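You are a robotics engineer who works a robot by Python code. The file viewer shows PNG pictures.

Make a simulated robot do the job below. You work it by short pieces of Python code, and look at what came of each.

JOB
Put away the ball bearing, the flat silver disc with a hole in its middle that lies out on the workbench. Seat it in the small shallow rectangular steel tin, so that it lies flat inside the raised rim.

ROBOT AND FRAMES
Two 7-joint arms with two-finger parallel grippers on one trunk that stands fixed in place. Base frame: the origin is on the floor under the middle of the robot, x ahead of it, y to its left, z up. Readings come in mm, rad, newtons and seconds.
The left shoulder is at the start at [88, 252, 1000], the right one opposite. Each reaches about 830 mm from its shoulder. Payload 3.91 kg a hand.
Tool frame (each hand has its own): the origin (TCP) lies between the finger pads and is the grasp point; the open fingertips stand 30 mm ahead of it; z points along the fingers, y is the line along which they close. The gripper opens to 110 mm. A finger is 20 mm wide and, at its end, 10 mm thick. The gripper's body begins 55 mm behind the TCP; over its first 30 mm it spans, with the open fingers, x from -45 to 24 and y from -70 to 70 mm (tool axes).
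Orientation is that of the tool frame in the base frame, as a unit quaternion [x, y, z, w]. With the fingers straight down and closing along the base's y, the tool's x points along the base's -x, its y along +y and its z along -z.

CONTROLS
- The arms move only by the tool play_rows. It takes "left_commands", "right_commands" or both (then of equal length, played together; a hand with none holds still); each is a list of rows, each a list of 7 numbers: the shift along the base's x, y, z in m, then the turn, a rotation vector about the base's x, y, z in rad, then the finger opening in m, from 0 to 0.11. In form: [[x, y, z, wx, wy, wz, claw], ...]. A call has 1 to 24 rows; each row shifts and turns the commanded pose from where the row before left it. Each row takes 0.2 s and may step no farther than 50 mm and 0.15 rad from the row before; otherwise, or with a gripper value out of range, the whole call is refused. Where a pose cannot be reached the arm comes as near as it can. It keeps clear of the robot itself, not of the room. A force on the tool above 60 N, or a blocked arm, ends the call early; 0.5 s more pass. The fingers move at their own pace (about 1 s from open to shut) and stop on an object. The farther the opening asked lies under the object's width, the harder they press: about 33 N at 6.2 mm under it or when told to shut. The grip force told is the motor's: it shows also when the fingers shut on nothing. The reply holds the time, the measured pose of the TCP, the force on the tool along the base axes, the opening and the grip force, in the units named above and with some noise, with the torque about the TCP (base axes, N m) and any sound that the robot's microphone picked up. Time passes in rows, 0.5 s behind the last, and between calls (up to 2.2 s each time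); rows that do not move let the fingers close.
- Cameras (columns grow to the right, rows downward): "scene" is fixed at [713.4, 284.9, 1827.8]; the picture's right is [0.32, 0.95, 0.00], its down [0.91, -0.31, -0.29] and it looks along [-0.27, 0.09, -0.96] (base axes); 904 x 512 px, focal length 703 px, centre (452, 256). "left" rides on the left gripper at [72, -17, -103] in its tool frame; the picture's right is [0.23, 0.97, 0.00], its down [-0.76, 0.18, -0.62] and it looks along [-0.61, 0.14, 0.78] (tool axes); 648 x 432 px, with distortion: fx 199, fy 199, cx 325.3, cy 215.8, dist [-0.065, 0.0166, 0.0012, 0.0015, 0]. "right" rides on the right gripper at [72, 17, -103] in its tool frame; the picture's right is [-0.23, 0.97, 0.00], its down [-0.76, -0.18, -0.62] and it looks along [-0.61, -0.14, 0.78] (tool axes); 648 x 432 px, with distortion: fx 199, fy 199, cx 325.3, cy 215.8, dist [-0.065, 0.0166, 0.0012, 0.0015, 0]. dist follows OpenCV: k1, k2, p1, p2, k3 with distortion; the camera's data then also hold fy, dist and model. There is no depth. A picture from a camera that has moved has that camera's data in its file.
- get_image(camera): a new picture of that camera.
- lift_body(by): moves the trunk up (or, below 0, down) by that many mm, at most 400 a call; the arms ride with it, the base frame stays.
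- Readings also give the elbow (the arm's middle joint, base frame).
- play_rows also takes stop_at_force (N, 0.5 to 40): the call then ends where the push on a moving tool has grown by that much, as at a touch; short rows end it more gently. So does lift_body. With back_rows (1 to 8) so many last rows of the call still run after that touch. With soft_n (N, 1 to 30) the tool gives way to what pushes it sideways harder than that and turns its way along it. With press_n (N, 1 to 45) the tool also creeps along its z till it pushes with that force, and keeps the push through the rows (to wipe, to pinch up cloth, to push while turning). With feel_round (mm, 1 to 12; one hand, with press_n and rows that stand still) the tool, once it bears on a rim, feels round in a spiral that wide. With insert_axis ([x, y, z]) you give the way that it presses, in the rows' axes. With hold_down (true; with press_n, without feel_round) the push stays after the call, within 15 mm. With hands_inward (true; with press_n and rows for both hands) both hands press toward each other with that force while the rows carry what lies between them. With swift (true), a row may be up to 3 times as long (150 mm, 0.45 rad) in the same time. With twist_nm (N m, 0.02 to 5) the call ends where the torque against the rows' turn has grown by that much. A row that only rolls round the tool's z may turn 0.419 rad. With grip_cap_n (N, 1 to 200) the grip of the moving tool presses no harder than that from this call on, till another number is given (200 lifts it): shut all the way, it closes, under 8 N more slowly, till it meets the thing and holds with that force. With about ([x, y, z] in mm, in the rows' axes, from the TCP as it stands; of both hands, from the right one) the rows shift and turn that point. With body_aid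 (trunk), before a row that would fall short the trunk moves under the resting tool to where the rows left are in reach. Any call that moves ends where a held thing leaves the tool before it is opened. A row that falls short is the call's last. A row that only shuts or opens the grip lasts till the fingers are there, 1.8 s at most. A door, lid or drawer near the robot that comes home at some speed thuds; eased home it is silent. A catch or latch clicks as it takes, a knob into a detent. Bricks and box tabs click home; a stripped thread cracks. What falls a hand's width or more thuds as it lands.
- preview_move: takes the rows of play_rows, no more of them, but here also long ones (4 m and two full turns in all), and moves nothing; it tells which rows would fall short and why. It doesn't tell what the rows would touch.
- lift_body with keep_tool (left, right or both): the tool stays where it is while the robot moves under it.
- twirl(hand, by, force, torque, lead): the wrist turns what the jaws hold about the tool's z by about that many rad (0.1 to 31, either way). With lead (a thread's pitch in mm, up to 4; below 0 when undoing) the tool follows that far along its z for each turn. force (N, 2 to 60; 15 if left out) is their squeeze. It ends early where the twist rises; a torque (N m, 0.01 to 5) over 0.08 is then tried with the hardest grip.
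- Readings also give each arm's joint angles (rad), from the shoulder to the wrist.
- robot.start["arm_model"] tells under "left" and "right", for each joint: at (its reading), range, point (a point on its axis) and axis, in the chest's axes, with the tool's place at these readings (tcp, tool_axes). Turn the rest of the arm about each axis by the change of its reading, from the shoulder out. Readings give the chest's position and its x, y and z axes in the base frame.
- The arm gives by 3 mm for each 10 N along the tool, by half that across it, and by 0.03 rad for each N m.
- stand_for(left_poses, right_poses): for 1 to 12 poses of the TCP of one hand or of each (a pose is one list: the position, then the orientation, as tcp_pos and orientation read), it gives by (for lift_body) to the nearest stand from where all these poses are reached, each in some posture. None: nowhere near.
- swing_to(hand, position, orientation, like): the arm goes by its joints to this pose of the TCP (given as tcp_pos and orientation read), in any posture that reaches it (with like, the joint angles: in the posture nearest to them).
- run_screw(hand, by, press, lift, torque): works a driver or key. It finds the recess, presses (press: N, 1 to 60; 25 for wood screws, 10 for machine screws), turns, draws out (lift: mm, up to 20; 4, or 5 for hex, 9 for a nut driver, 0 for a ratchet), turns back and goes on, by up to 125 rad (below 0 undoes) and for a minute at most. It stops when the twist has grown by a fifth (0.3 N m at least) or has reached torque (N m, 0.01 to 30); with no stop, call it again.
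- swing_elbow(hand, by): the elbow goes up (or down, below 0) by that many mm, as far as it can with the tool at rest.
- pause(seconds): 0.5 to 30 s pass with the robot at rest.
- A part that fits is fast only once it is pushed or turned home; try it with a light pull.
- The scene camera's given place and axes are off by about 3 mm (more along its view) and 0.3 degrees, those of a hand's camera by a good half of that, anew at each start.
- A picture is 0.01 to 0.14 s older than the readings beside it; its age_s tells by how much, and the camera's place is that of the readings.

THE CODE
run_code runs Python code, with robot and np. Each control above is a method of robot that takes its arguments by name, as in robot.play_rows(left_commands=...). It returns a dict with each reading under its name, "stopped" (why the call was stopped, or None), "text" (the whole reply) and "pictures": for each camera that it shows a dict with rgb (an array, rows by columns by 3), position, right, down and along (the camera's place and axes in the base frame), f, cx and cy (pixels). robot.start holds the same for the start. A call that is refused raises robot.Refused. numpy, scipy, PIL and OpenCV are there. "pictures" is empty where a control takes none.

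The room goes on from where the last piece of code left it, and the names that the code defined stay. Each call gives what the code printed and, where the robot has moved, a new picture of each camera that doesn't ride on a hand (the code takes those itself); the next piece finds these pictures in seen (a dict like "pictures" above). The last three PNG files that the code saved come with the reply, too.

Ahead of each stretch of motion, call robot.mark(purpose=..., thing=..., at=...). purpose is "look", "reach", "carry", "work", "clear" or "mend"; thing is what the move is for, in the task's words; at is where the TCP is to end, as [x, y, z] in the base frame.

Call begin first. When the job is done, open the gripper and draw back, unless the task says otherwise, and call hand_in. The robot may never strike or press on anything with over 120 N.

Request:
begin()

```text
The code runs in /workdir/runs/start0.
t: 0.0
left_tcp_pos: [341.4, 505.3, 1140.9]
left_orientation: [-0.001, 1.0, 0.0, 0.001]
left_ft_force: [0.5, 0.4, 1.0]
left_torque: [0.01, 0.01, 0.01]
left_finger_gap: 109.8
left_grip_force: 0.1
left_joint angles: [0.881, 2.161, 0.213, 1.602, 2.217, -1.983, 0.159]
left_elbow: [69.0, 525.6, 1192.6]
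right_tcp_pos: [429.5, 49.3, 1188.6]
right_orientation: [-0.001, 1.0, 0.0, 0.0]
right_ft_force: [-0.2, 0.3, -0.6]
right_torque: [-0.02, -0.02, 0.02]
right_finger_gap: 110.1
right_grip_force: 0.0
right_joint angles: [2.96, -0.066, -1.435, 0.986, -0.922, 2.011, -1.885]
right_elbow: [323.9, -200.0, 1230.3]
trunk travel left (down, up): [-259.0, 256.0]
chest position: [71.0, 0.3, 1010.9]
chest axes: [[0.8115, 0.0003, -0.5843], [-0.0004, 1.0, 0.0], [0.5843, 0.0002, 0.8115]]
at 0 s; pictures: scene
```

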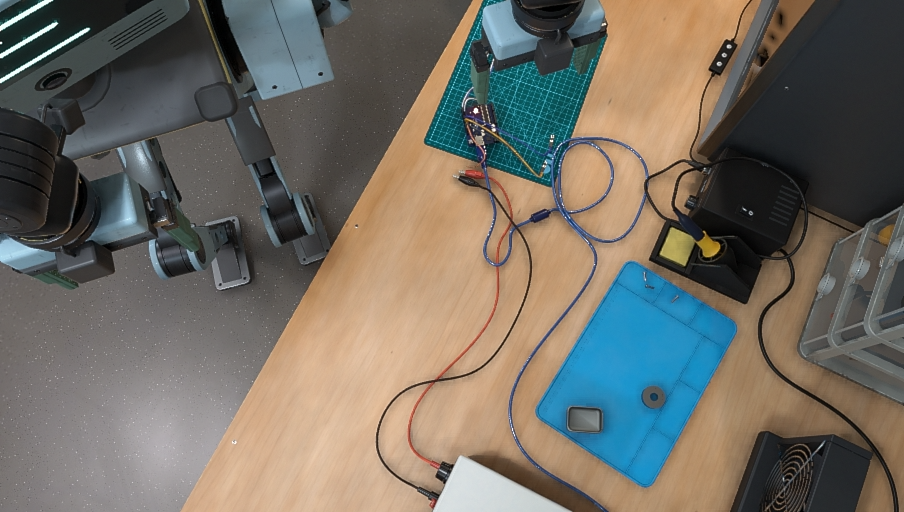

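```python
from PIL import Image
import cv2
print(robot.start.keys())
s=robot.start['pictures']['scene']
print({k:v for k,v in s.items() if k!='rgb'})
im=Image.fromarray(s['rgb'])
im.crop((520,330,720,480)).resize((1200,900),Image.LANCZOS).save('crop.png')
L=robot.get_image(camera='left'); R=robot.get_image(camera='right')
print(L['text'])
Image.fromarray(L['pictures']['left']['rgb']).resize((1296,864),Image.LANCZOS).save('l.png')
Image.fromarray(R['pictures']['right']['rgb']).resize((1296,864),Image.LANCZOS).save('r.png')
print({k:v for k,v in L['pictures']['left'].items() if k!='rgb'})
print(robot.start['arm_model'])
```

```text
dict_keys(['stopped', 'text', 't', 'left_tcp_pos', 'left_orientation', 'left_ft_force', 'left_torque', 'left_finger_gap', 'left_grip_force', 'left_joint angles', 'left_elbow', 'right_tcp_pos', 'right_orientation', 'right_ft_force', 'right_torque', 'right_finger_gap', 'right_grip_force', 'right_joint angles', 'right_elbow', 'trunk travel left (down, up)', 'chest position', 'chest axes', 'pictures', 'arm_model'])
{'position': array([ 713.4,  284.9, 1827.8]), 'right': array([0.3196, 0.9475, 0.    ]), 'down': array([ 0.9082, -0.3064, -0.2853]), 'along': array([-0.2703,  0.0912, -0.9584]), 'f': 703.4, 'cx': 452.0, 'cy': 256.0, 'age_s': 0.053}
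taken
{'position': array([ 269.1,  489.8, 1244.4]), 'right': array([-0.2298,  0.9732, -0.    ]), 'down': array([0.7605, 0.1795, 0.624 ]), 'along': array([ 0.6073,  0.1434, -0.7814]), 'f': 199.0, 'cx': 325.3, 'cy': 215.8, 'fy': 199.0, 'dist': array([-0.065 ,  0.0166,  0.0012,  0.0015,  0.    ]), 'model': 'radial', 'age_s': 0.029}
{'left': {'at': [0.88157, 2.16159, 0.2131, 1.60204, 2.21604, -1.98339, 0.15865], 'range': [[-1.15192, 2.96706], [-0.40143, 2.56563], [-2.56563, 2.56563], [0.03491, 2.51327], [-2.86234, 2.86234], [-2.00713, 2.00713], [-3.00197, 3.00197]], 'point': [[20.0, 182.0, 0.0], [20.0, 252.0, 0.0], [-22.9, 334.9, 35.4], [-108.5, 524.9, 143.9], [-71.8, 535.5, 239.3], [32.5, 505.5, 417.8], [64.6, 505.6, 373.2]], 'axis': [[0.0, -1.0, 0.0], [0.6359, 0.0, 0.7717], [0.4298, -0.8305, -0.3542], [0.7609, 0.5444, -0.353], [-0.4992, 0.1437, -0.8545], [-0.1265, -0.9877, -0.0922], [-0.5851, -0.0008, 0.811]], 'slides': [False, False, False, False, False, False, False], 'tcp': [143.6, 505.7, 263.7], 'tool_axes': [[-0.811, -0.0015, -0.5851], [-0.0016, 1.0, -0.0002], [0.5851, 0.0008, -0.811]]}, 'right': {'at': [2.96025, -0.0665, -1.43431, 0.98629, -0.92153, 2.00992, -1.88478], 'range': [[-1.15192, 2.96706], [-0.40143, 2.56563], [-2.56563, 2.56563], [0.03491, 2.51327], [-2.86234, 2.86234], [-2.00713, 2.00713], [-3.00197, 3.00197]], 'point': [[20.0, -182.0, 0.0], [20.0, -252.0, 0.0], [38.0, -245.4, 98.0], [75.5, -200.2, 325.4], [80.3, -130.3, 400.6], [75.6, 49.6, 506.7], [107.8, 49.6, 462.1]], 'axis': [[0.0, -1.0, 0.0], [0.9836, 0.0, -0.1803], [0.1799, 0.0664, 0.9814], [-0.9728, -0.1357, 0.1876], [-0.0222, 0.861, 0.5081], [-0.7717, 0.3083, -0.5562], [0.5847, 0.0, -0.8113]], 'slides': [False, False, False, False, False, False, False], 'tcp': [186.7, 49.6, 352.6], 'tool_axes': [[-0.8113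, -0.0006, -0.5847], [-0.0004, 1.0, -0.0004], [0.5847, 0.0, -0.8113]]}}
at 0 s; pictures: crop.png, l.png, r.png
```

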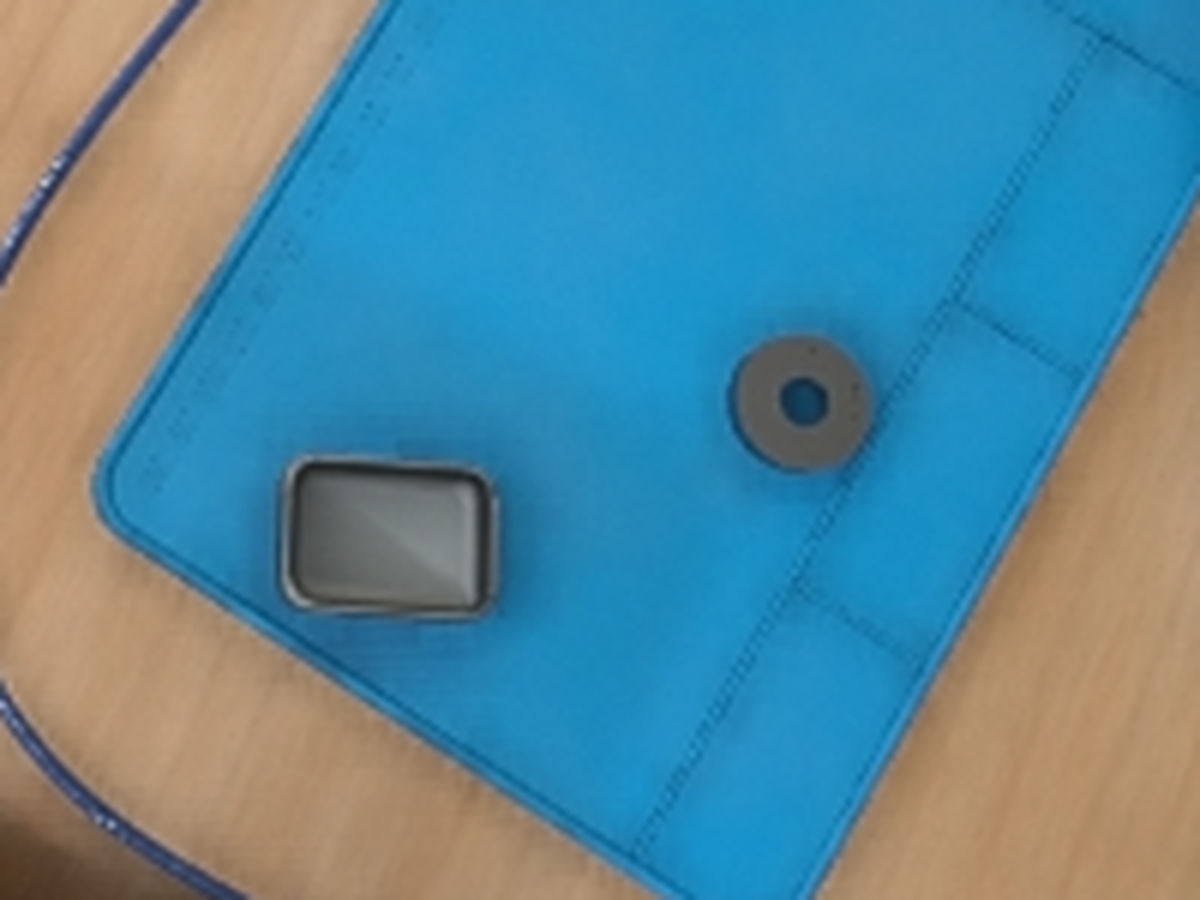

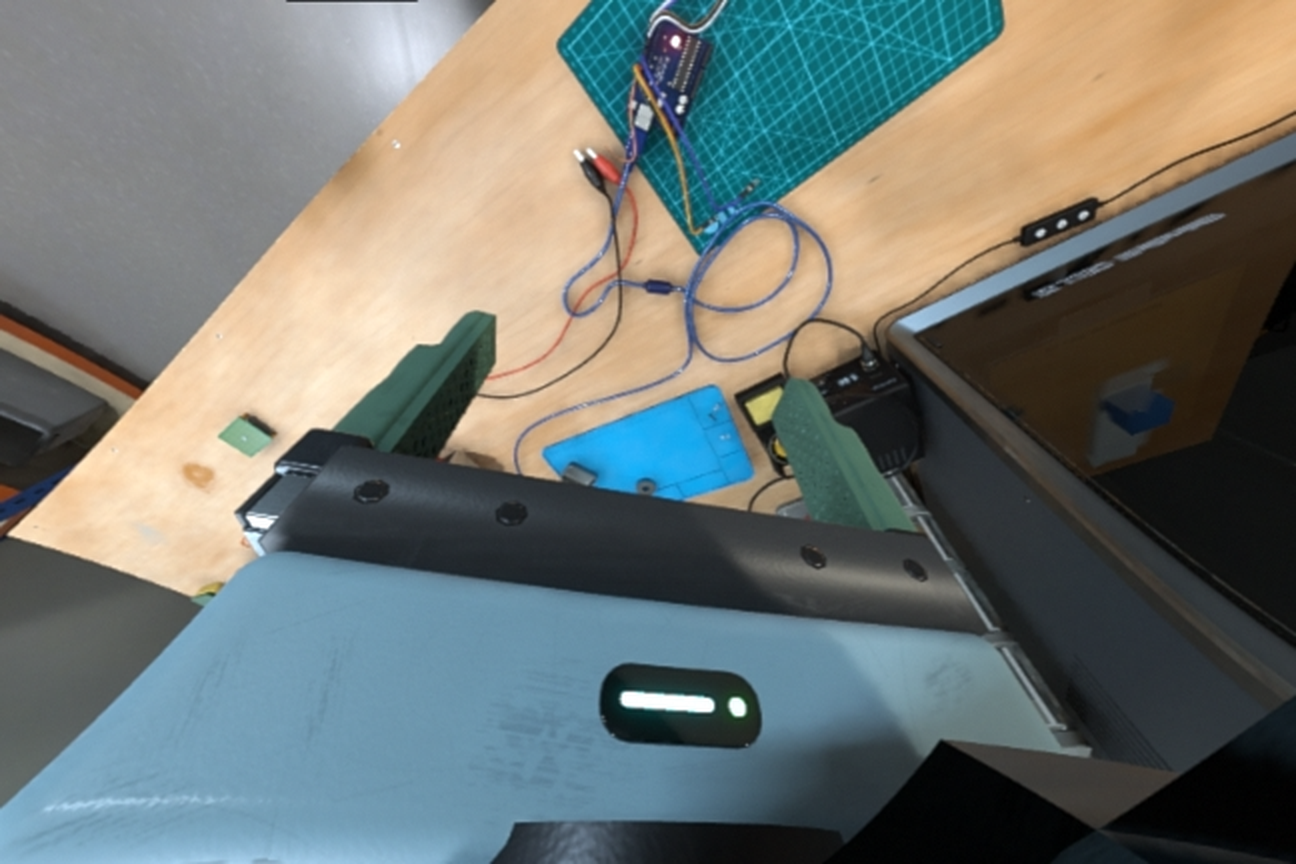

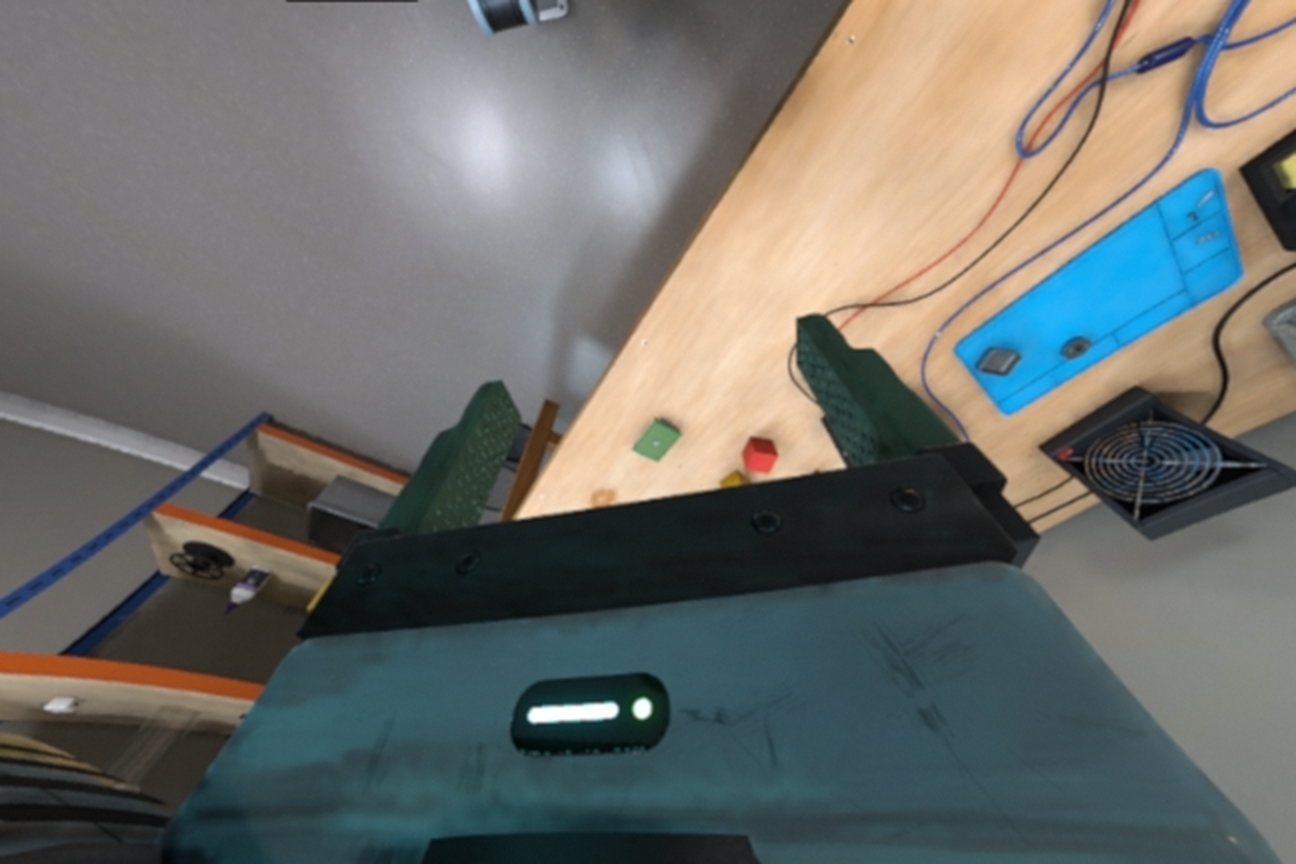

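```python
S0=s; L0=L['pictures']['left']; R0=R['pictures']['right']
def ray(c,u,v):
    if 'dist' in c:
        K=np.array([[c['f'],0,c['cx']],[0,c['fy'],c['cy']],[0,0,1]])
        p=cv2.undistortPointsIter(np.array([[[u,v]]],float),K,np.array(c['dist']),None,None,(3,100,1e-10))[0,0]
    else: p=[(u-c['cx'])/c['f'],(v-c['cy'])/c['f']]
    d=p[0]*np.array(c['right'])+p[1]*np.array(c['down'])+np.array(c['along'])
    return np.array(c['position'],float),d/np.linalg.norm(d)
def proj(c,P):
    P=np.atleast_2d(P)-np.array(c['position'])
    x=P@c['right']/(P@c['along']); y=P@c['down']/(P@c['along'])
    if 'dist' in c:
        k1,k2,p1,p2,k3=c['dist']; r2=x*x+y*y; k=1+k1*r2+k2*r2**2+k3*r2**3
        x,y=x*k+2*p1*x*y+p2*(r2+2*x*x), y*k+p1*(r2+2*y*y)+2*p2*x*y
    return np.stack([c['cx']+c['f']*x,c['cy']+c.get('fy',c['f'])*y],1)
def tri(obs):
    A=np.zeros((3,3));b=np.zeros(3)
    rs=[ray(*o) for o in obs]
    for o,d in rs:
        M=np.eye(3)-np.outer(d,d);A+=M;b+=M@o
    P=np.linalg.solve(A,b)
    return P.round(1),[round(float(np.linalg.norm(np.cross(P-o,d))),1) for o,d in rs]
def onz(c,u,v,z):
    o,d=ray(c,u,v); return o+d*(z-o[2])/d[2]
def crop(c,box,k,name):
    Image.fromarray(c['rgb']).crop(box).resize(((box[2]-box[0])*k,(box[3]-box[1])*k),Image.BICUBIC).save(name)
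print('bearing',tri([(S0,520+804/6-.5,330+402/6-.5),(L0,646/2-.5,486/2-.5),(R0,1076/2-.5,347/2-.5)]))
print('tin',tri([(S0,520+390/6-.5,330+536/6-.5),(L0,579/2-.5,475/2-.5),(R0,998/2-.5,361/2-.5)]))
print('screw',tri([(S0,356.5,226),(L0,397/2-.5,145/2-.5),(R0,851/2-.5,39/2-.5)]))
print('screw2',tri([(S0,234,442),(L0,219/2-.5,336/2-.5),(R0,644/2-.5,343/2-.5)]))
crop(L0,(260,180,390,270),9,'l.png');crop(R0,(465,130,595,220),9,'r.png')
crop(S0,(555,375,675,445),11,'crop.png')
```

```text
bearing (array([716.5, 586.7, 808.1]), [1.0, 1.3, 1.4])
tin (array([714.1, 481. , 810.7]), [1.3, 1.4, 1.7])
screw (array([332.1, 258.9, 801.2]), [1.1, 1.1, 0.3])
screw2 (array([586. ,   3.3, 801.3]), [0.9, 0.9, 0.9])
at 0 s; pictures: l.png, r.png, crop.png
```

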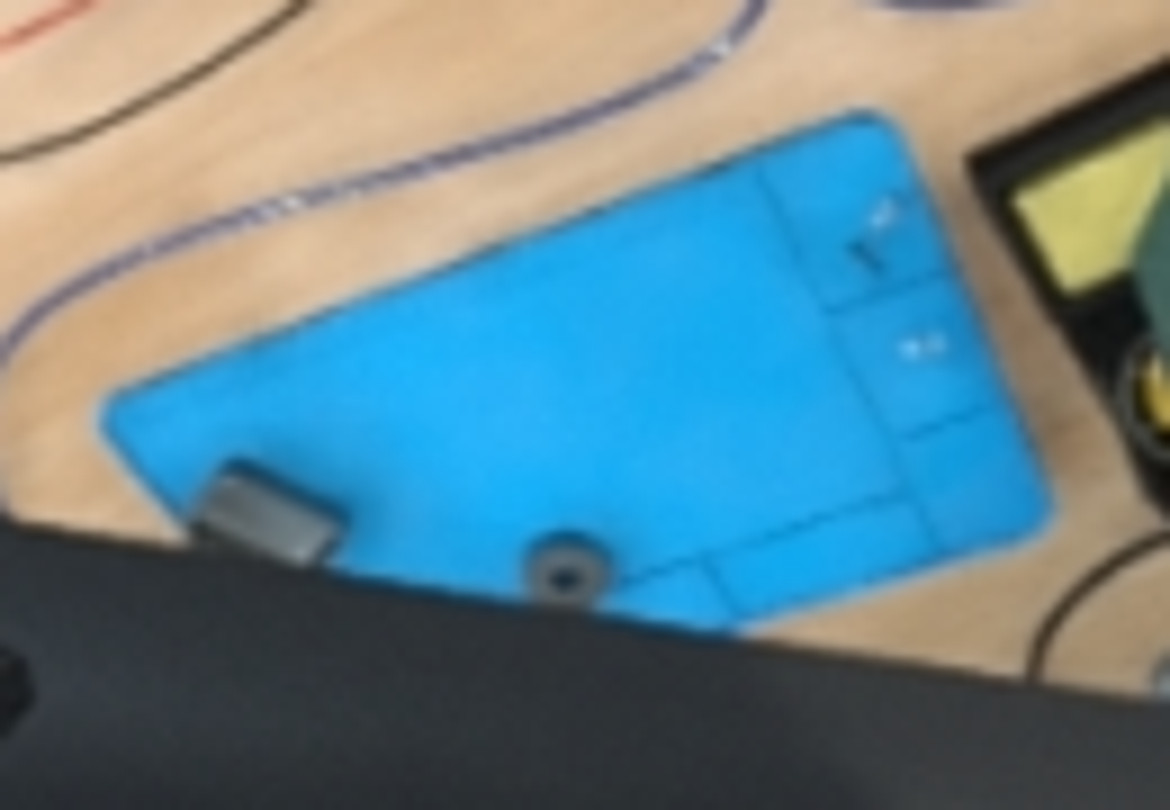

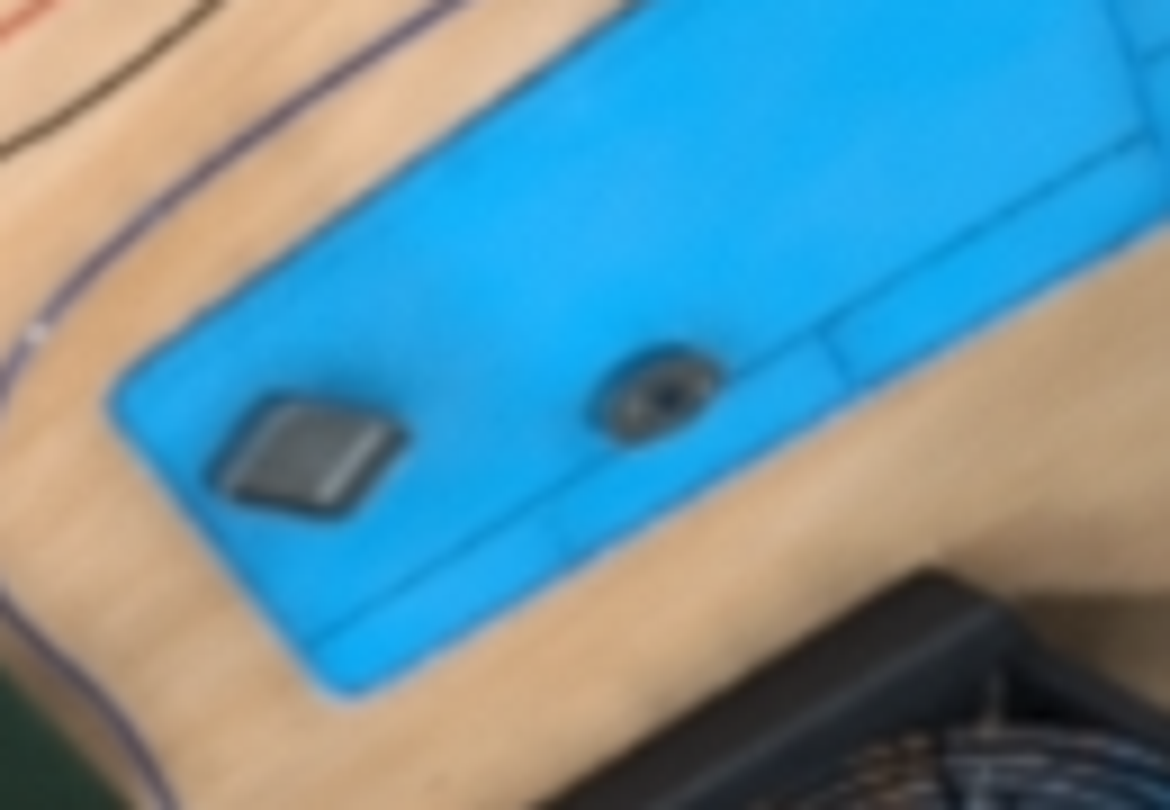

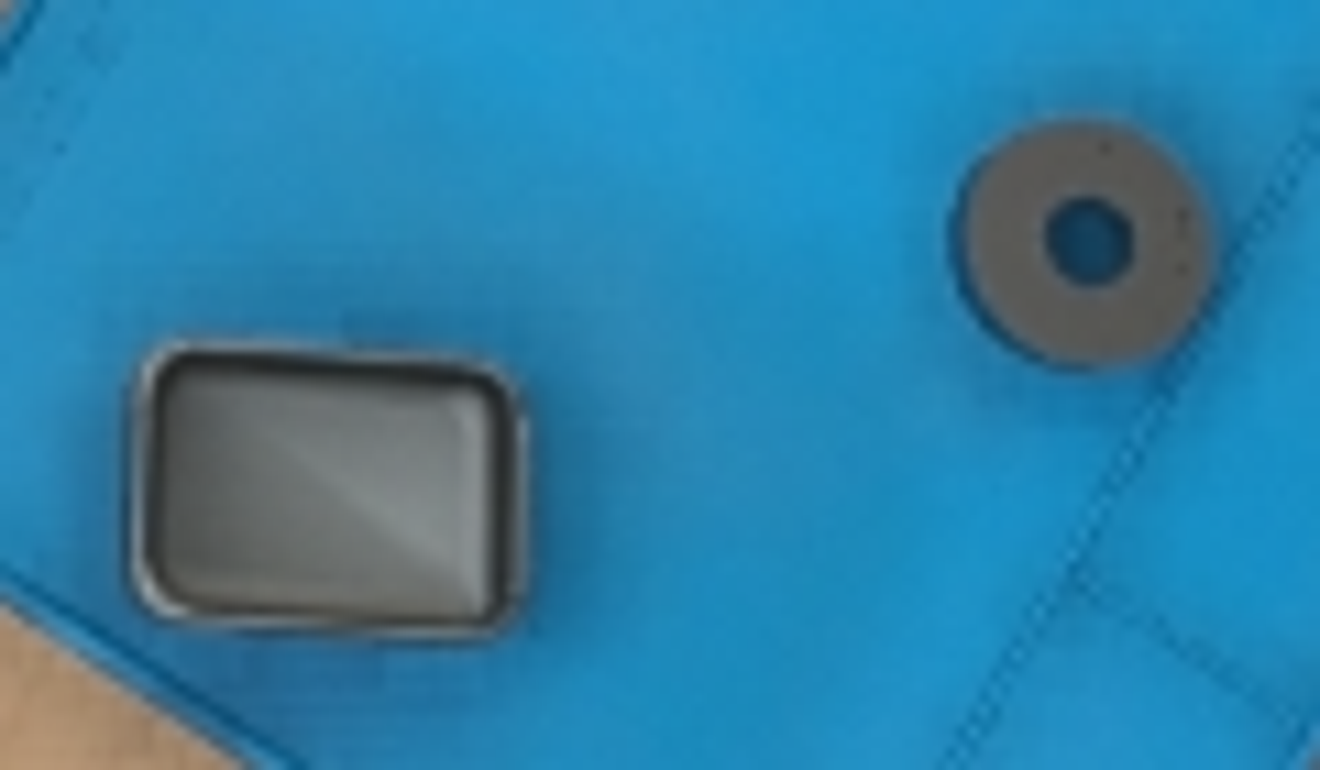

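```python
def avg(cam,n=8):
    ps=[robot.get_image(camera=cam)['pictures'][cam] for _ in range(n)]
    c=dict(ps[-1]); c['f32']=np.mean([p['rgb'].astype(np.float32) for p in ps],0); c['rgb']=c['f32'].round().astype(np.uint8)
    for k in ('position','right','down','along'): c[k]=np.mean([p[k] for p in ps],0)
    return c
S0=avg('scene')
def sp(x,y,z): return onz(S0,555+x/11-.5,375+y/11-.5,z)
for n,a,b in [('bx',(965,243),(1215,243)),('by',(1090,117),(1090,371)),('hole',(1045,242),(1135,242)),('tinL out',(130,480),(530,500)),('tinL in',(146,480),(514,500)),('tinW out',(335,345),(322,635)),('tinW in',(335,360),(322,619))]:
    A,B=sp(*a,810),sp(*b,810); print(n,np.linalg.norm(A-B).round(1),((A+B)/2).round(1),np.degrees(np.arctan2(*(B-A)[[1,0]])).round(1))
print('fan top corners')
print(tri([(S0,763,432),(R0,1142/2,388/2)]), tri([(S0,832,435),(R0,1142/2,388/2)]), tri([(S0,832,435),(R0,1296/2,470/2)]))
for n,u,v in [('psu corner',461,456),('psu edge',570,511),('fan',763,432),('fan2',732,511),('iron',680,215),('iron stand',746,303),('box',798,350),('mon',697,152),('mon2',860,228)]:
    print(n,[onz(S0,u,v,z).round(0) for z in (801,880,950)])
crop(S0,(555,375,675,445),11,'crop.png')
crop(S0,(400,180,904,512),3,'l.png')
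```

```text
bx 32.4 [716.2 587.1 810. ] 71.4
by 32.5 [716.3 587.1 810. ] -23.3
hole 11.7 [716.1 587.2 810. ] 71.4
tinL out 51.3 [713.8 482.2 810. ] 68.6
tinL in 47.2 [713.8 482.2 810. ] 68.3
tinW out 36.5 [713.7 482.1 810. ] -24.3
tinW in 32.6 [713.6 482.1 810. ] -24.6
fan top corners
(array([810.7, 710.1, 815.8]), [1.1, 1.1]) (array([865.8, 818.5, 749.3]), [19.4, 19.4]) (array([823.9, 717.9, 976.9]), [0.5, 0.5])
psu corner [array([706., 301., 801.]), array([706., 300., 880.]), array([707., 299., 950.])]
psu edge [array([822., 419., 801.]), array([814., 409., 880.]), array([806., 400., 950.])]
fan [array([811., 717., 801.]), array([804., 684., 880.]), array([797., 654., 950.])]
fan2 [array([893., 630., 801.]), array([880., 604., 880.]), array([867., 580., 950.])]
iron [array([474., 739., 801.]), array([492., 704., 880.]), array([509., 673., 950.])]
iron stand [array([634., 775., 801.]), array([640., 737., 880.]), array([645., 704., 950.])]
box [array([722., 817., 801.]), array([721., 776., 880.]), array([721., 740., 950.])]
mon [array([385., 808., 801.]), array([410., 768., 880.]), array([432., 732., 950.])]
mon2 [array([582., 993., 801.]), array([592., 938., 880.]), array([601., 890., 950.])]
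at 0 s; pictures: crop.png, l.png
```

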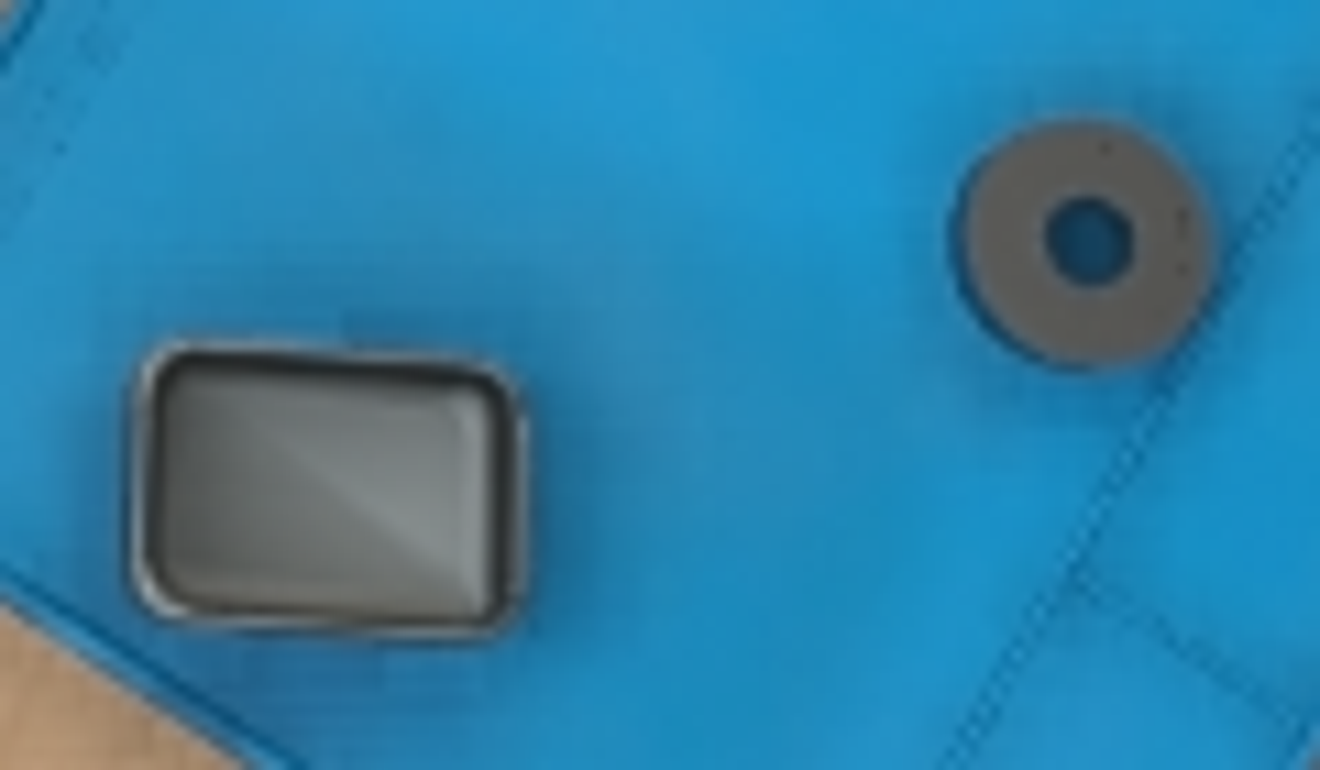

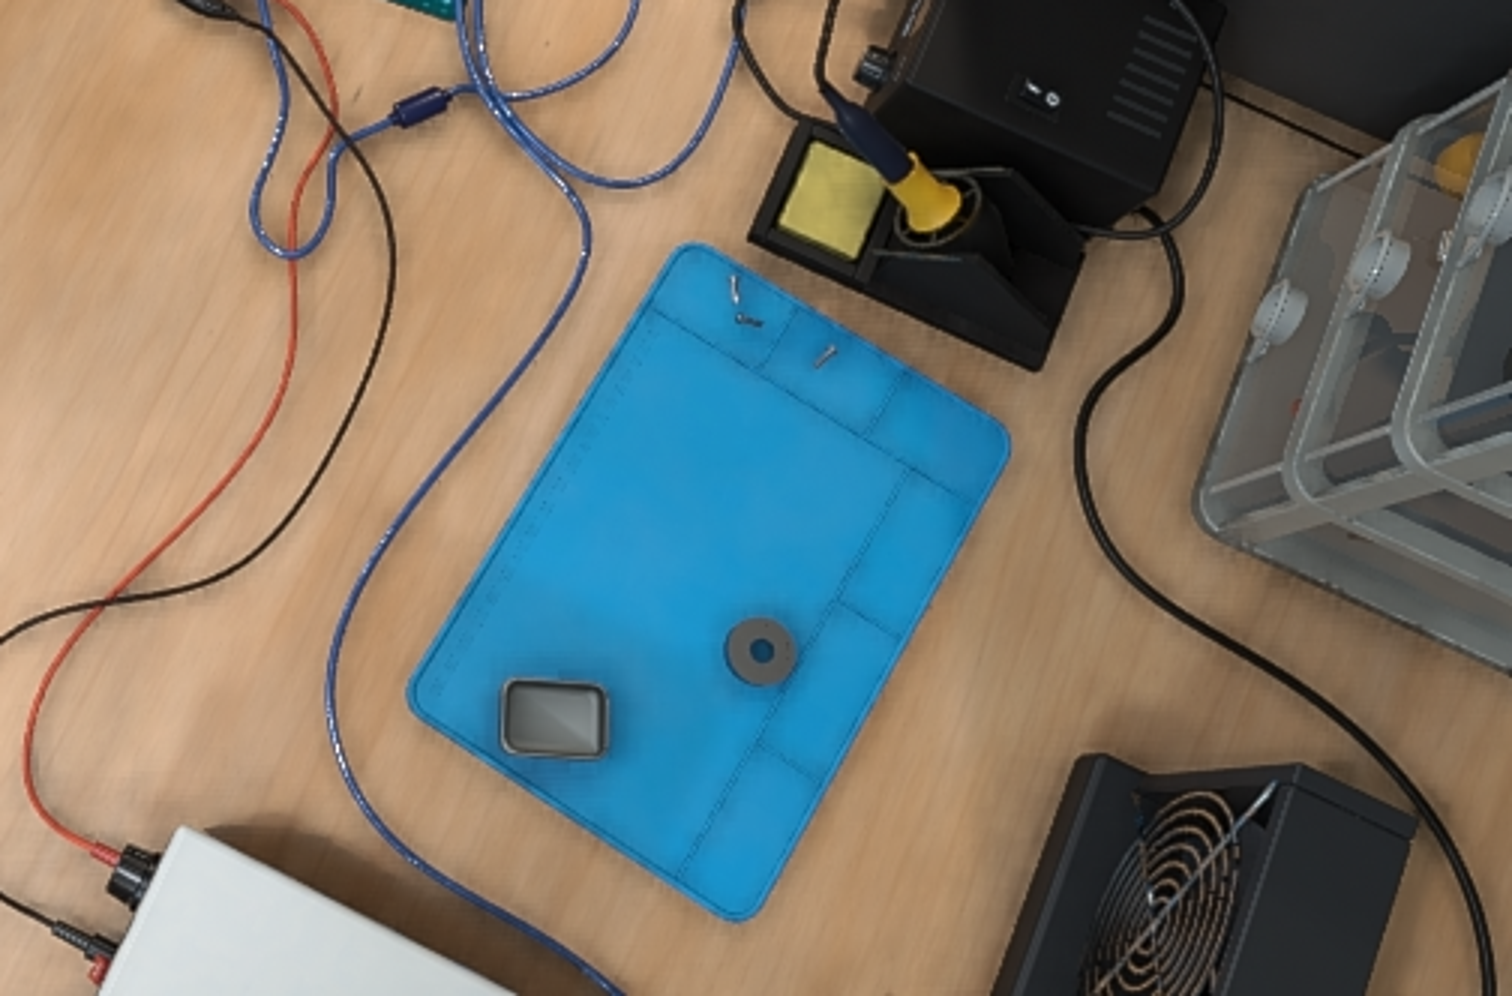

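```python
from scipy.spatial.transform import Rotation as Rot
def Q(yaw): return (Rot.from_euler('z',yaw,degrees=True)*Rot.from_quat([0,1,0,0]))
q=list(Q(-22).as_quat())
for poses in ([[716,587,833]+q,[714,481,840]+q,[716,587,880]+q,[714,481,900]+q],[[714,481,840]+q],[[716,587,833]+q],[[730,600,828]+q,[730,600,900]+q,[714,481,920]+q]):
    print(robot.stand_for(left_poses=poses)['text'])
print(robot.preview_move(left_commands=[[.375,.082,-.26,0,0,np.radians(-22),.06],[0,0,-.047,0,0,0,.06]])['text'])
```

```text
by: None
by: None
by: None
by: None
left hand would fall short: row 1, 2 (row 1: joint 2 at its end (1 is at the shoulder); short by 104.0 mm and 0.07 rad; no clear posture reaches the last pose from here; with body_aid the robot looks for a place from which the rows are in reach)
at 0 s; pictures: scene
```

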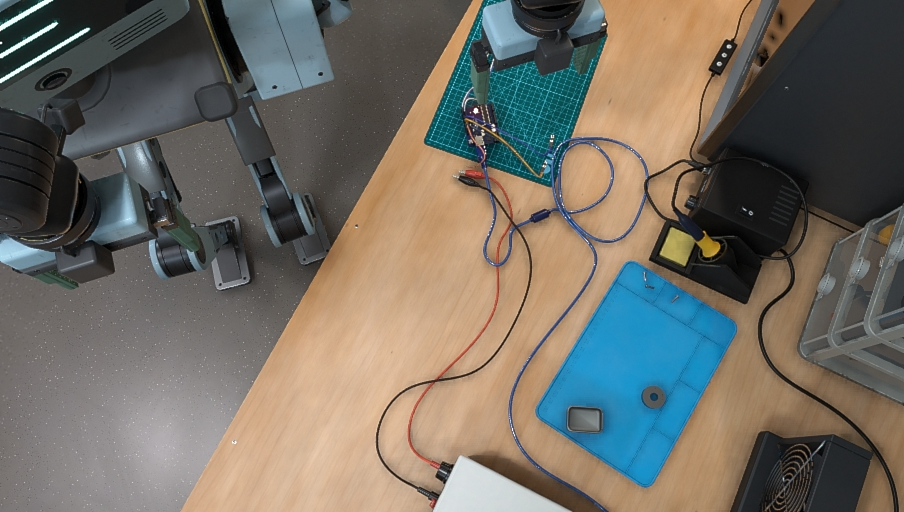

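```python
def Q(yaw,lean=0,roll=0):
    # heading yaw; fingers lean forward along heading; roll about horizontal heading axis
    return Rot.from_euler('z',yaw,degrees=True)*Rot.from_euler('x',roll,degrees=True)*Rot.from_euler('y',-lean,degrees=True)*Rot.from_quat([0,1,0,0])
print(Q(0,30).as_matrix().round(2))
p0=np.array(robot.start['left_tcp_pos']);r0=Rot.from_quat(robot.start['left_orientation'])
for lean in (20,25,30,35,40,45):
    out=[]
    for P,yaw in (([716,587,806],28),([716,587,806],10),([716,587,806],-22),([714,482,815],-22),([714,482,815],68)):
        r=Q(yaw,lean); t=np.array(P)-r.apply([5,0,28])
        out.append(robot.stand_for(left_poses=[list(t)+list(r.as_quat())])['text'])
    print(lean,out)
L0=avg('left')
def draw(c,lines,box,k,name):
    im=np.array(Image.fromarray(c['rgb']).crop(box).resize(((box[2]-box[0])*k,(box[3]-box[1])*k),Image.BICUBIC))
    for P,col in lines:
        uv=(proj(c,np.array(P,float))+.5-np.array(box[:2]))*k
        cv2.polylines(im,[(uv*16).round().astype(np.int32)],False,col,1,cv2.LINE_AA,4)
    Image.fromarray(im).save(name)
def fing(p,r,gap):
    out=[]
    for sg in(1,-1):
        a=sg*gap/2;b=sg*(gap/2+10)
        out.append((p+r.apply([[10,a,-30],[10,a,30],[-10,a,30],[-10,a,-30]]),(255,0,0)))
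        out.append((p+r.apply([[10,a,30],[10,b,30],[-10,b,30],[-10,a,30]]),(255,255,0)))
    return out
draw(L0,fing(p0,r0,110),(150,135,470,285),5,'l.png')
pr=np.array(robot.start['right_tcp_pos']);rr=Rot.from_quat(robot.start['right_orientation'])
draw(S0,fing(p0,r0,110),(455,0,625,130),8,'crop.png')
draw(S0,fing(pr,rr,110),(0,160,230,310),6,'r.png')
```

```text
[[-0.87  0.    0.5 ]
 [ 0.    1.    0.  ]
 [-0.5   0.   -0.87]]
20 ['by: None', 'by: None', 'by: None', 'by: -100.0', 'by: None']
25 ['by: None', 'by: None', 'by: None', 'by: -100.0', 'by: -100.0']
30 ['by: -100.0', 'by: -100.0', 'by: None', 'by: -100.0', 'by: -100.0']
35 ['by: -100.0', 'by: -100.0', 'by: None', 'by: -100.0', 'by: -100.0']
40 ['by: -100.0', 'by: -100.0', 'by: None', 'by: -100.0', 'by: -100.0']
45 ['by: -100.0', 'by: -100.0', 'by: -100.0', 'by: -100.0', 'by: -100.0']
at 0 s; pictures: scene, l.png, crop.png, r.png
```

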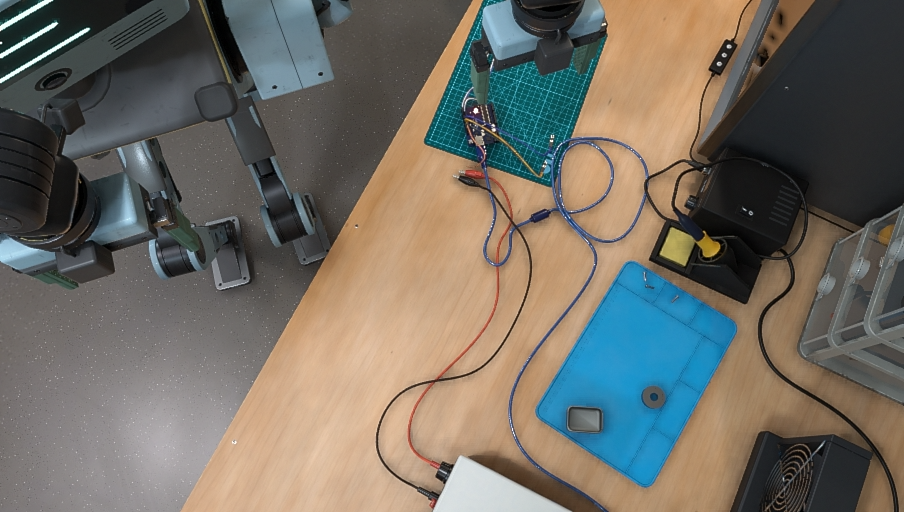

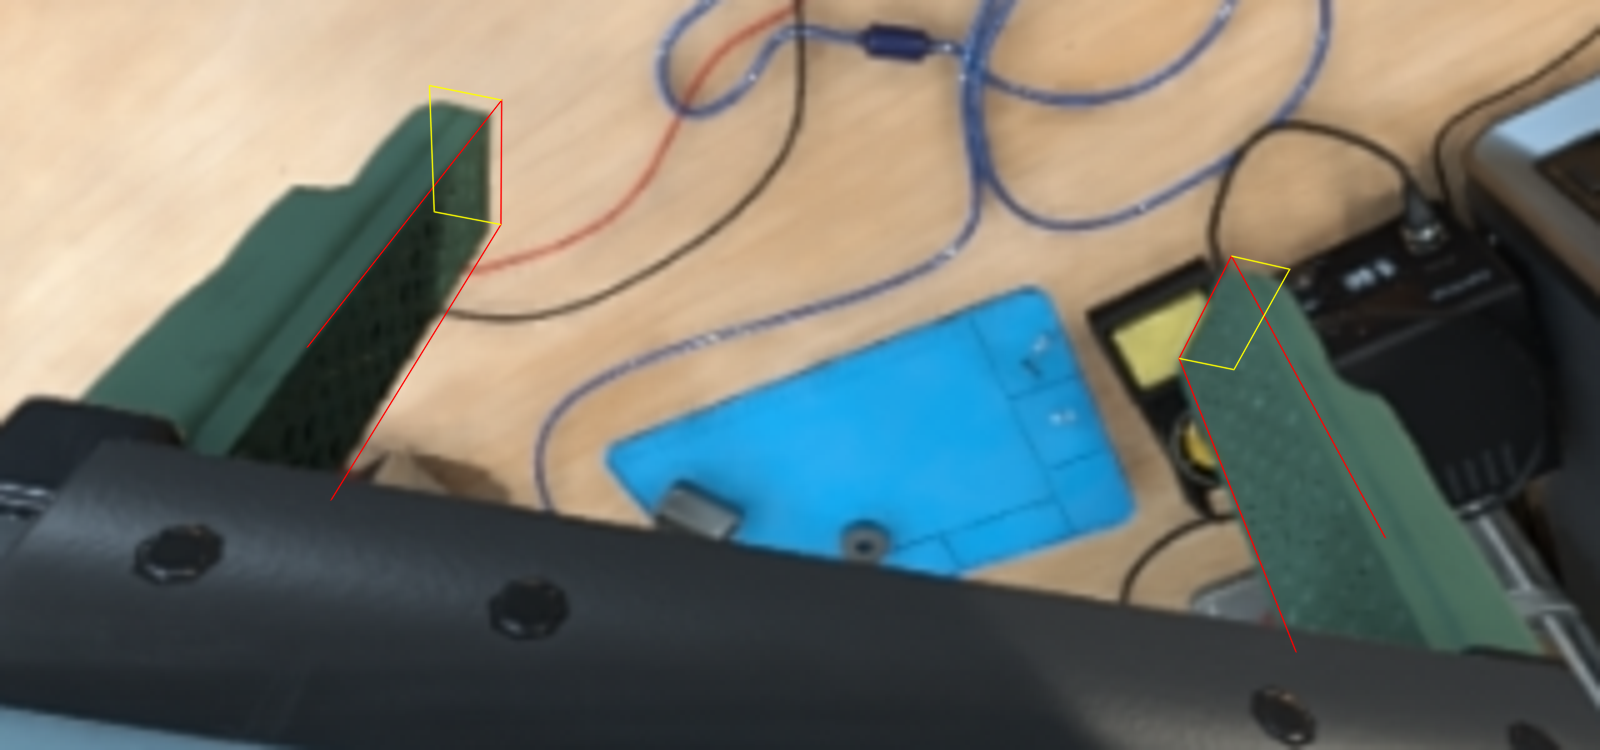

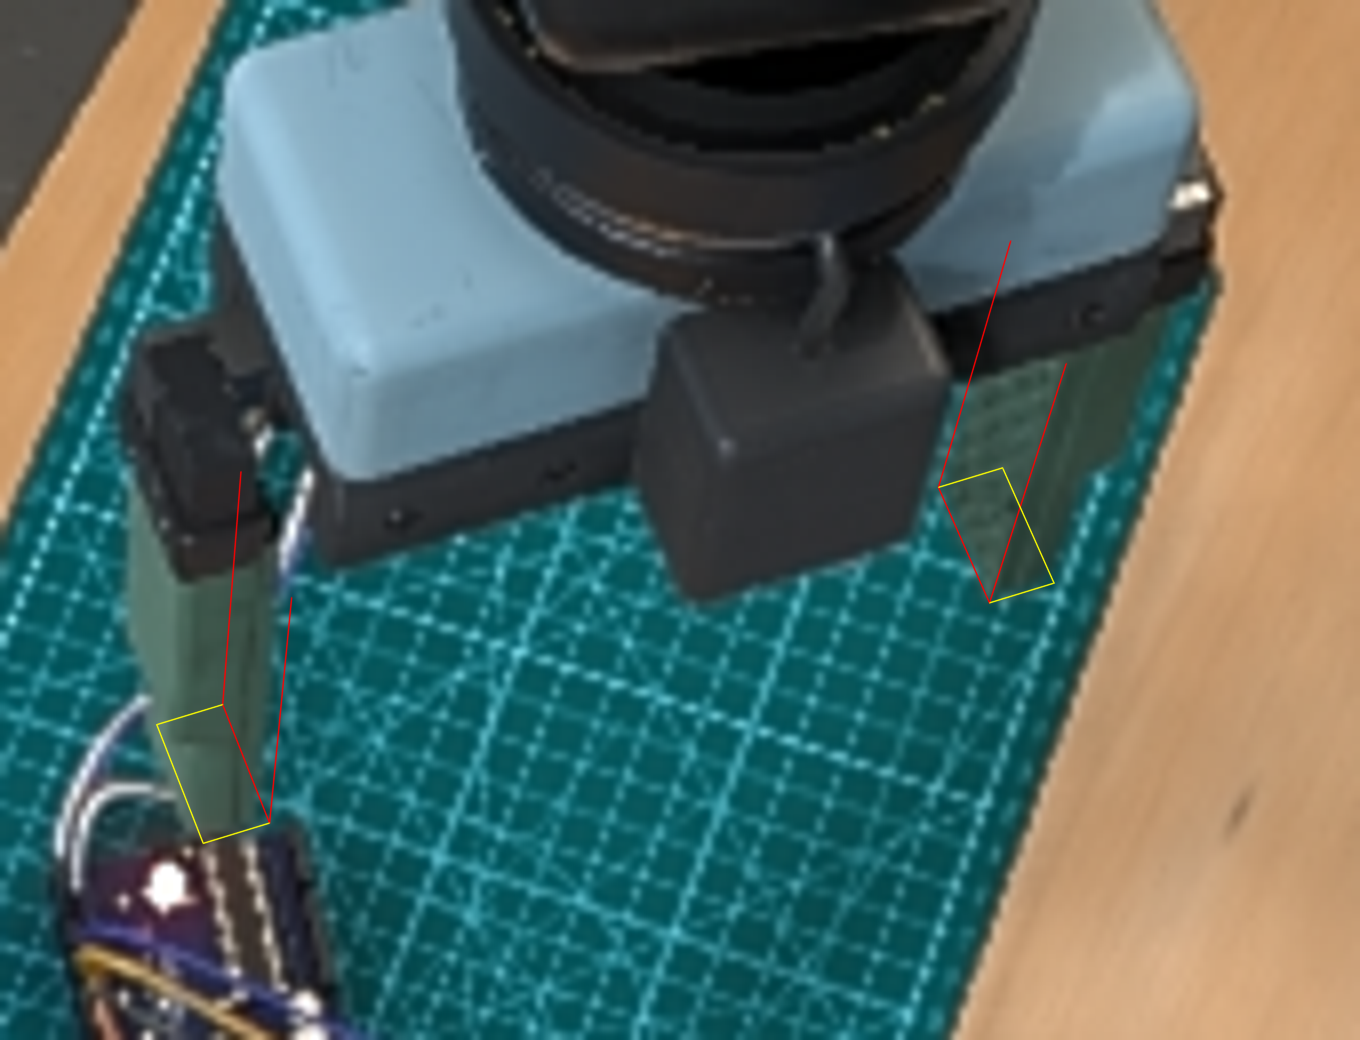

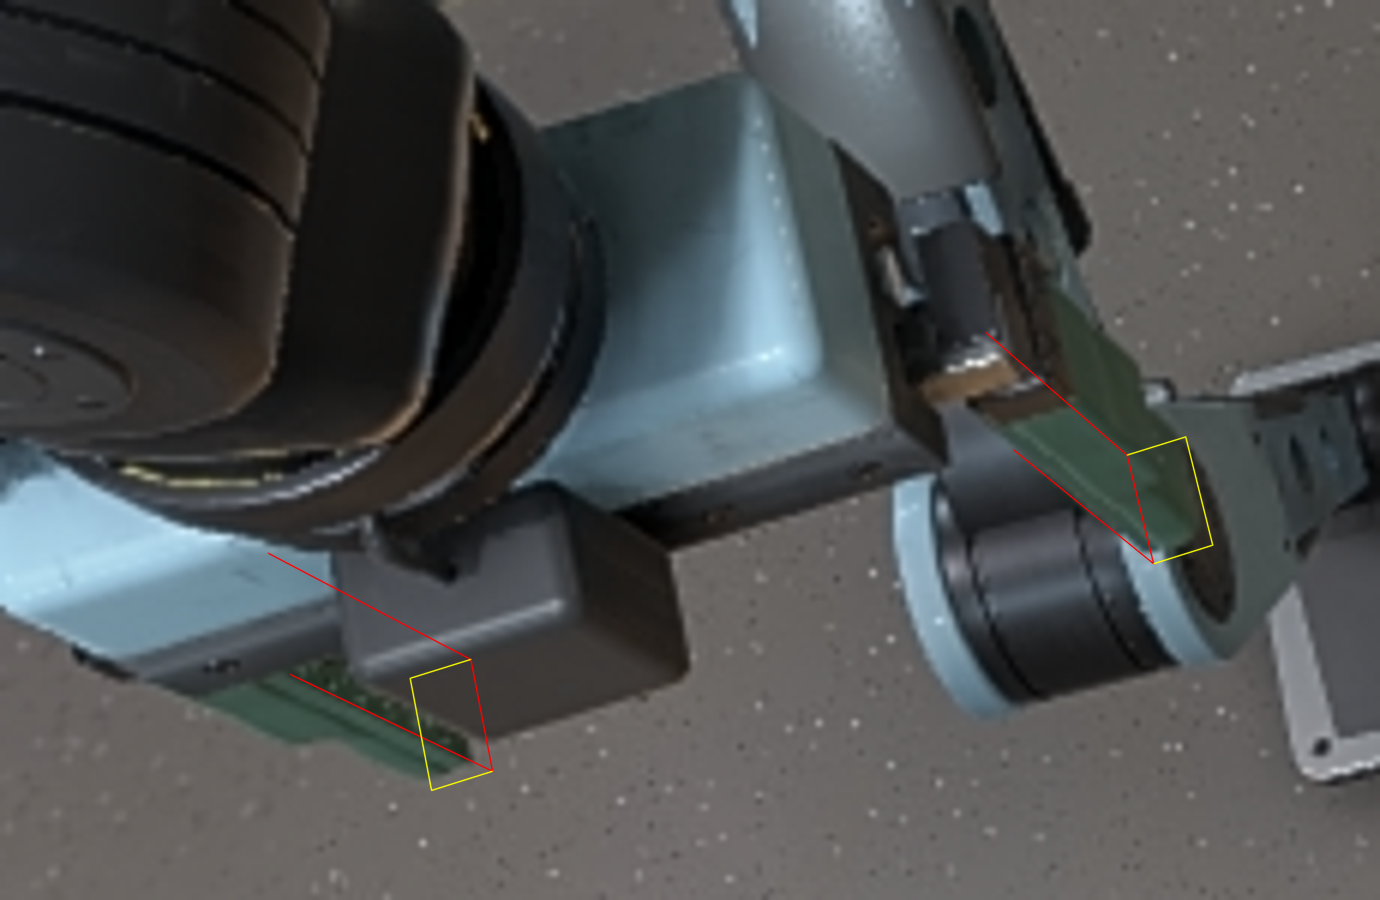

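```python
from scipy.optimize import least_squares
M=robot.start['arm_model']['left']; rng=np.array(M['range'])
Cp=np.array(robot.start['chest position']); Ca=np.array(robot.start['chest axes']).T
def fk(q,Cp=Cp,Ca=Ca):
    Rm=np.eye(3);t=np.zeros(3);pts=[]
    for i in range(7):
        a=np.array(M['axis'][i]);p=np.array(M['point'][i]);pts.append(Cp+Ca@(Rm@p+t))
        Ri=Rot.from_rotvec(a/np.linalg.norm(a)*(q[i]-M['at'][i])).as_matrix()
        t=Rm@(p-Ri@p)+t;Rm=Rm@Ri
    return Cp+Ca@(Rm@np.array(M['tcp'])+t),Ca@Rm@np.array(M['tool_axes']).T,np.array(pts)
print(fk(M['at'])[0],fk(M['at'])[2].round(0))
def ik(P,r,q0,Cp=Cp,Ca=Ca,w=.5):
    def f(q):
        p,Rm,_=fk(q,Cp,Ca); return np.r_[p-P,300*(Rot.from_matrix(Rm)*r.inv()).as_rotvec(),w*(q-q0)]
    s=least_squares(f,np.clip(q0,rng[:,0]+1e-3,rng[:,1]-1e-3),bounds=(rng[:,0],rng[:,1])); return s.x,np.linalg.norm(s.fun[:6])
def row(pa,ra,pb,rb,g): return list((np.array(pb)-pa)/1000)+list((rb*ra.inv()).as_rotvec())+[g]
for lean in (30,35,40,45):
  for yaw in (25,10):
    r=Q(yaw,lean); t=np.array([716,587,806])-r.apply([6,0,28])
    r2=Q(-22,lean); t2=np.array([714,482,818])-r2.apply([6,0,28])
    q,e=ik(t,r,np.array(M['at'])); q2,e2=ik(t2,r2,q)
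    print(lean,yaw,q.round(2),round(e,1),fk(q)[2][3].round(0),q2.round(2),round(e2,1),fk(q2)[2][[3,5]].round(0).tolist())
    tp=t+[-20,-10,50]
    print('   ',robot.preview_move(left_commands=[row(p0,r0,tp,r,.06),row(tp,r,t,r,.06),row(t,r,t+[0,0,30],r,.06),row(t+[0,0,30],r,t2,r2,.06)])['text'])
```

```text
[ 341.40903  506.09582 1140.98707] [[  87.  182.  999.]
 [  87.  252.  999.]
 [  73.  335. 1053.]
 [  67.  525. 1191.]
 [ 152.  536. 1247.]
 [ 341.  506. 1331.]
 [ 341.  506. 1276.]]
30 25 [-0.53  2.43  0.42  0.84  2.27 -0.72  0.31] 0.0 [ 336.  460. 1080.] [-0.55  2.31  0.76  0.97  2.37 -0.86 -0.55] 0.0 [[318.0, 483.0, 1071.0], [618.0, 521.0, 1010.0]]
    every row is in reach
30 10 [-0.57  2.37  0.53  0.78  2.39 -0.76 -0.11] 0.0 [ 329.  473. 1067.] [-0.54  2.33  0.71  0.97  2.41 -0.84 -0.57] 0.0 [[319.0, 481.0, 1075.0], [618.0, 521.0, 1010.0]]
    every row is in reach
35 25 [-0.46  2.41  0.36  0.98  2.14 -0.58  0.46] 0.0 [ 325.  468. 1093.] [-0.56  2.24  0.81  1.05  2.33 -0.77 -0.55] 0.0 [[302.0, 499.0, 1065.0], [603.0, 527.0, 1000.0]]
    every row is in reach
35 10 [-0.51  2.32  0.5   0.93  2.3  -0.61 -0.03] 0.0 [ 312.  487. 1075.] [-0.54  2.26  0.75  1.05  2.38 -0.75 -0.57] 0.0 [[304.0, 497.0, 1070.0], [603.0, 527.0, 1000.0]]
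    every row is in reach
40 25 [-0.41  2.4   0.29  1.1   1.97 -0.44  0.65] 0.0 [ 318.  471. 1103.] [-0.58  2.17  0.87  1.12  2.3  -0.68 -0.56] 0.0 [[288.0, 514.0, 1055.0], [588.0, 533.0, 989.0]]
    every row is in reach
40 10 [-0.46  2.27  0.47  1.04  2.21 -0.47  0.05] 0.0 [ 299.  498. 1080.] [-0.55  2.19  0.8   1.12  2.36 -0.66 -0.59] 0.0 [[289.0, 511.0, 1062.0], [588.0, 533.0, 989.0]]
    every row is in reach
45 25 [-0.4   2.34  0.35  1.19  1.58 -0.4   0.97] 0.0 [ 305.  485. 1099.] [-0.68  2.09  1.05  1.18  2.19 -0.64 -0.54] 0.0 [[272.0, 529.0, 1034.0], [575.0, 538.0, 976.0]]
    every row is in reach
45 10 [-0.42  2.25  0.41  1.13  2.11 -0.33  0.16] 0.0 [ 290.  504. 1084.] [-0.58  2.13  0.86  1.18  2.36 -0.58 -0.62] 0.0 [[276.0, 523.0, 1051.0], [575.0, 538.0, 976.0]]
    every row is in reach
at 0 s; pictures: scene
```

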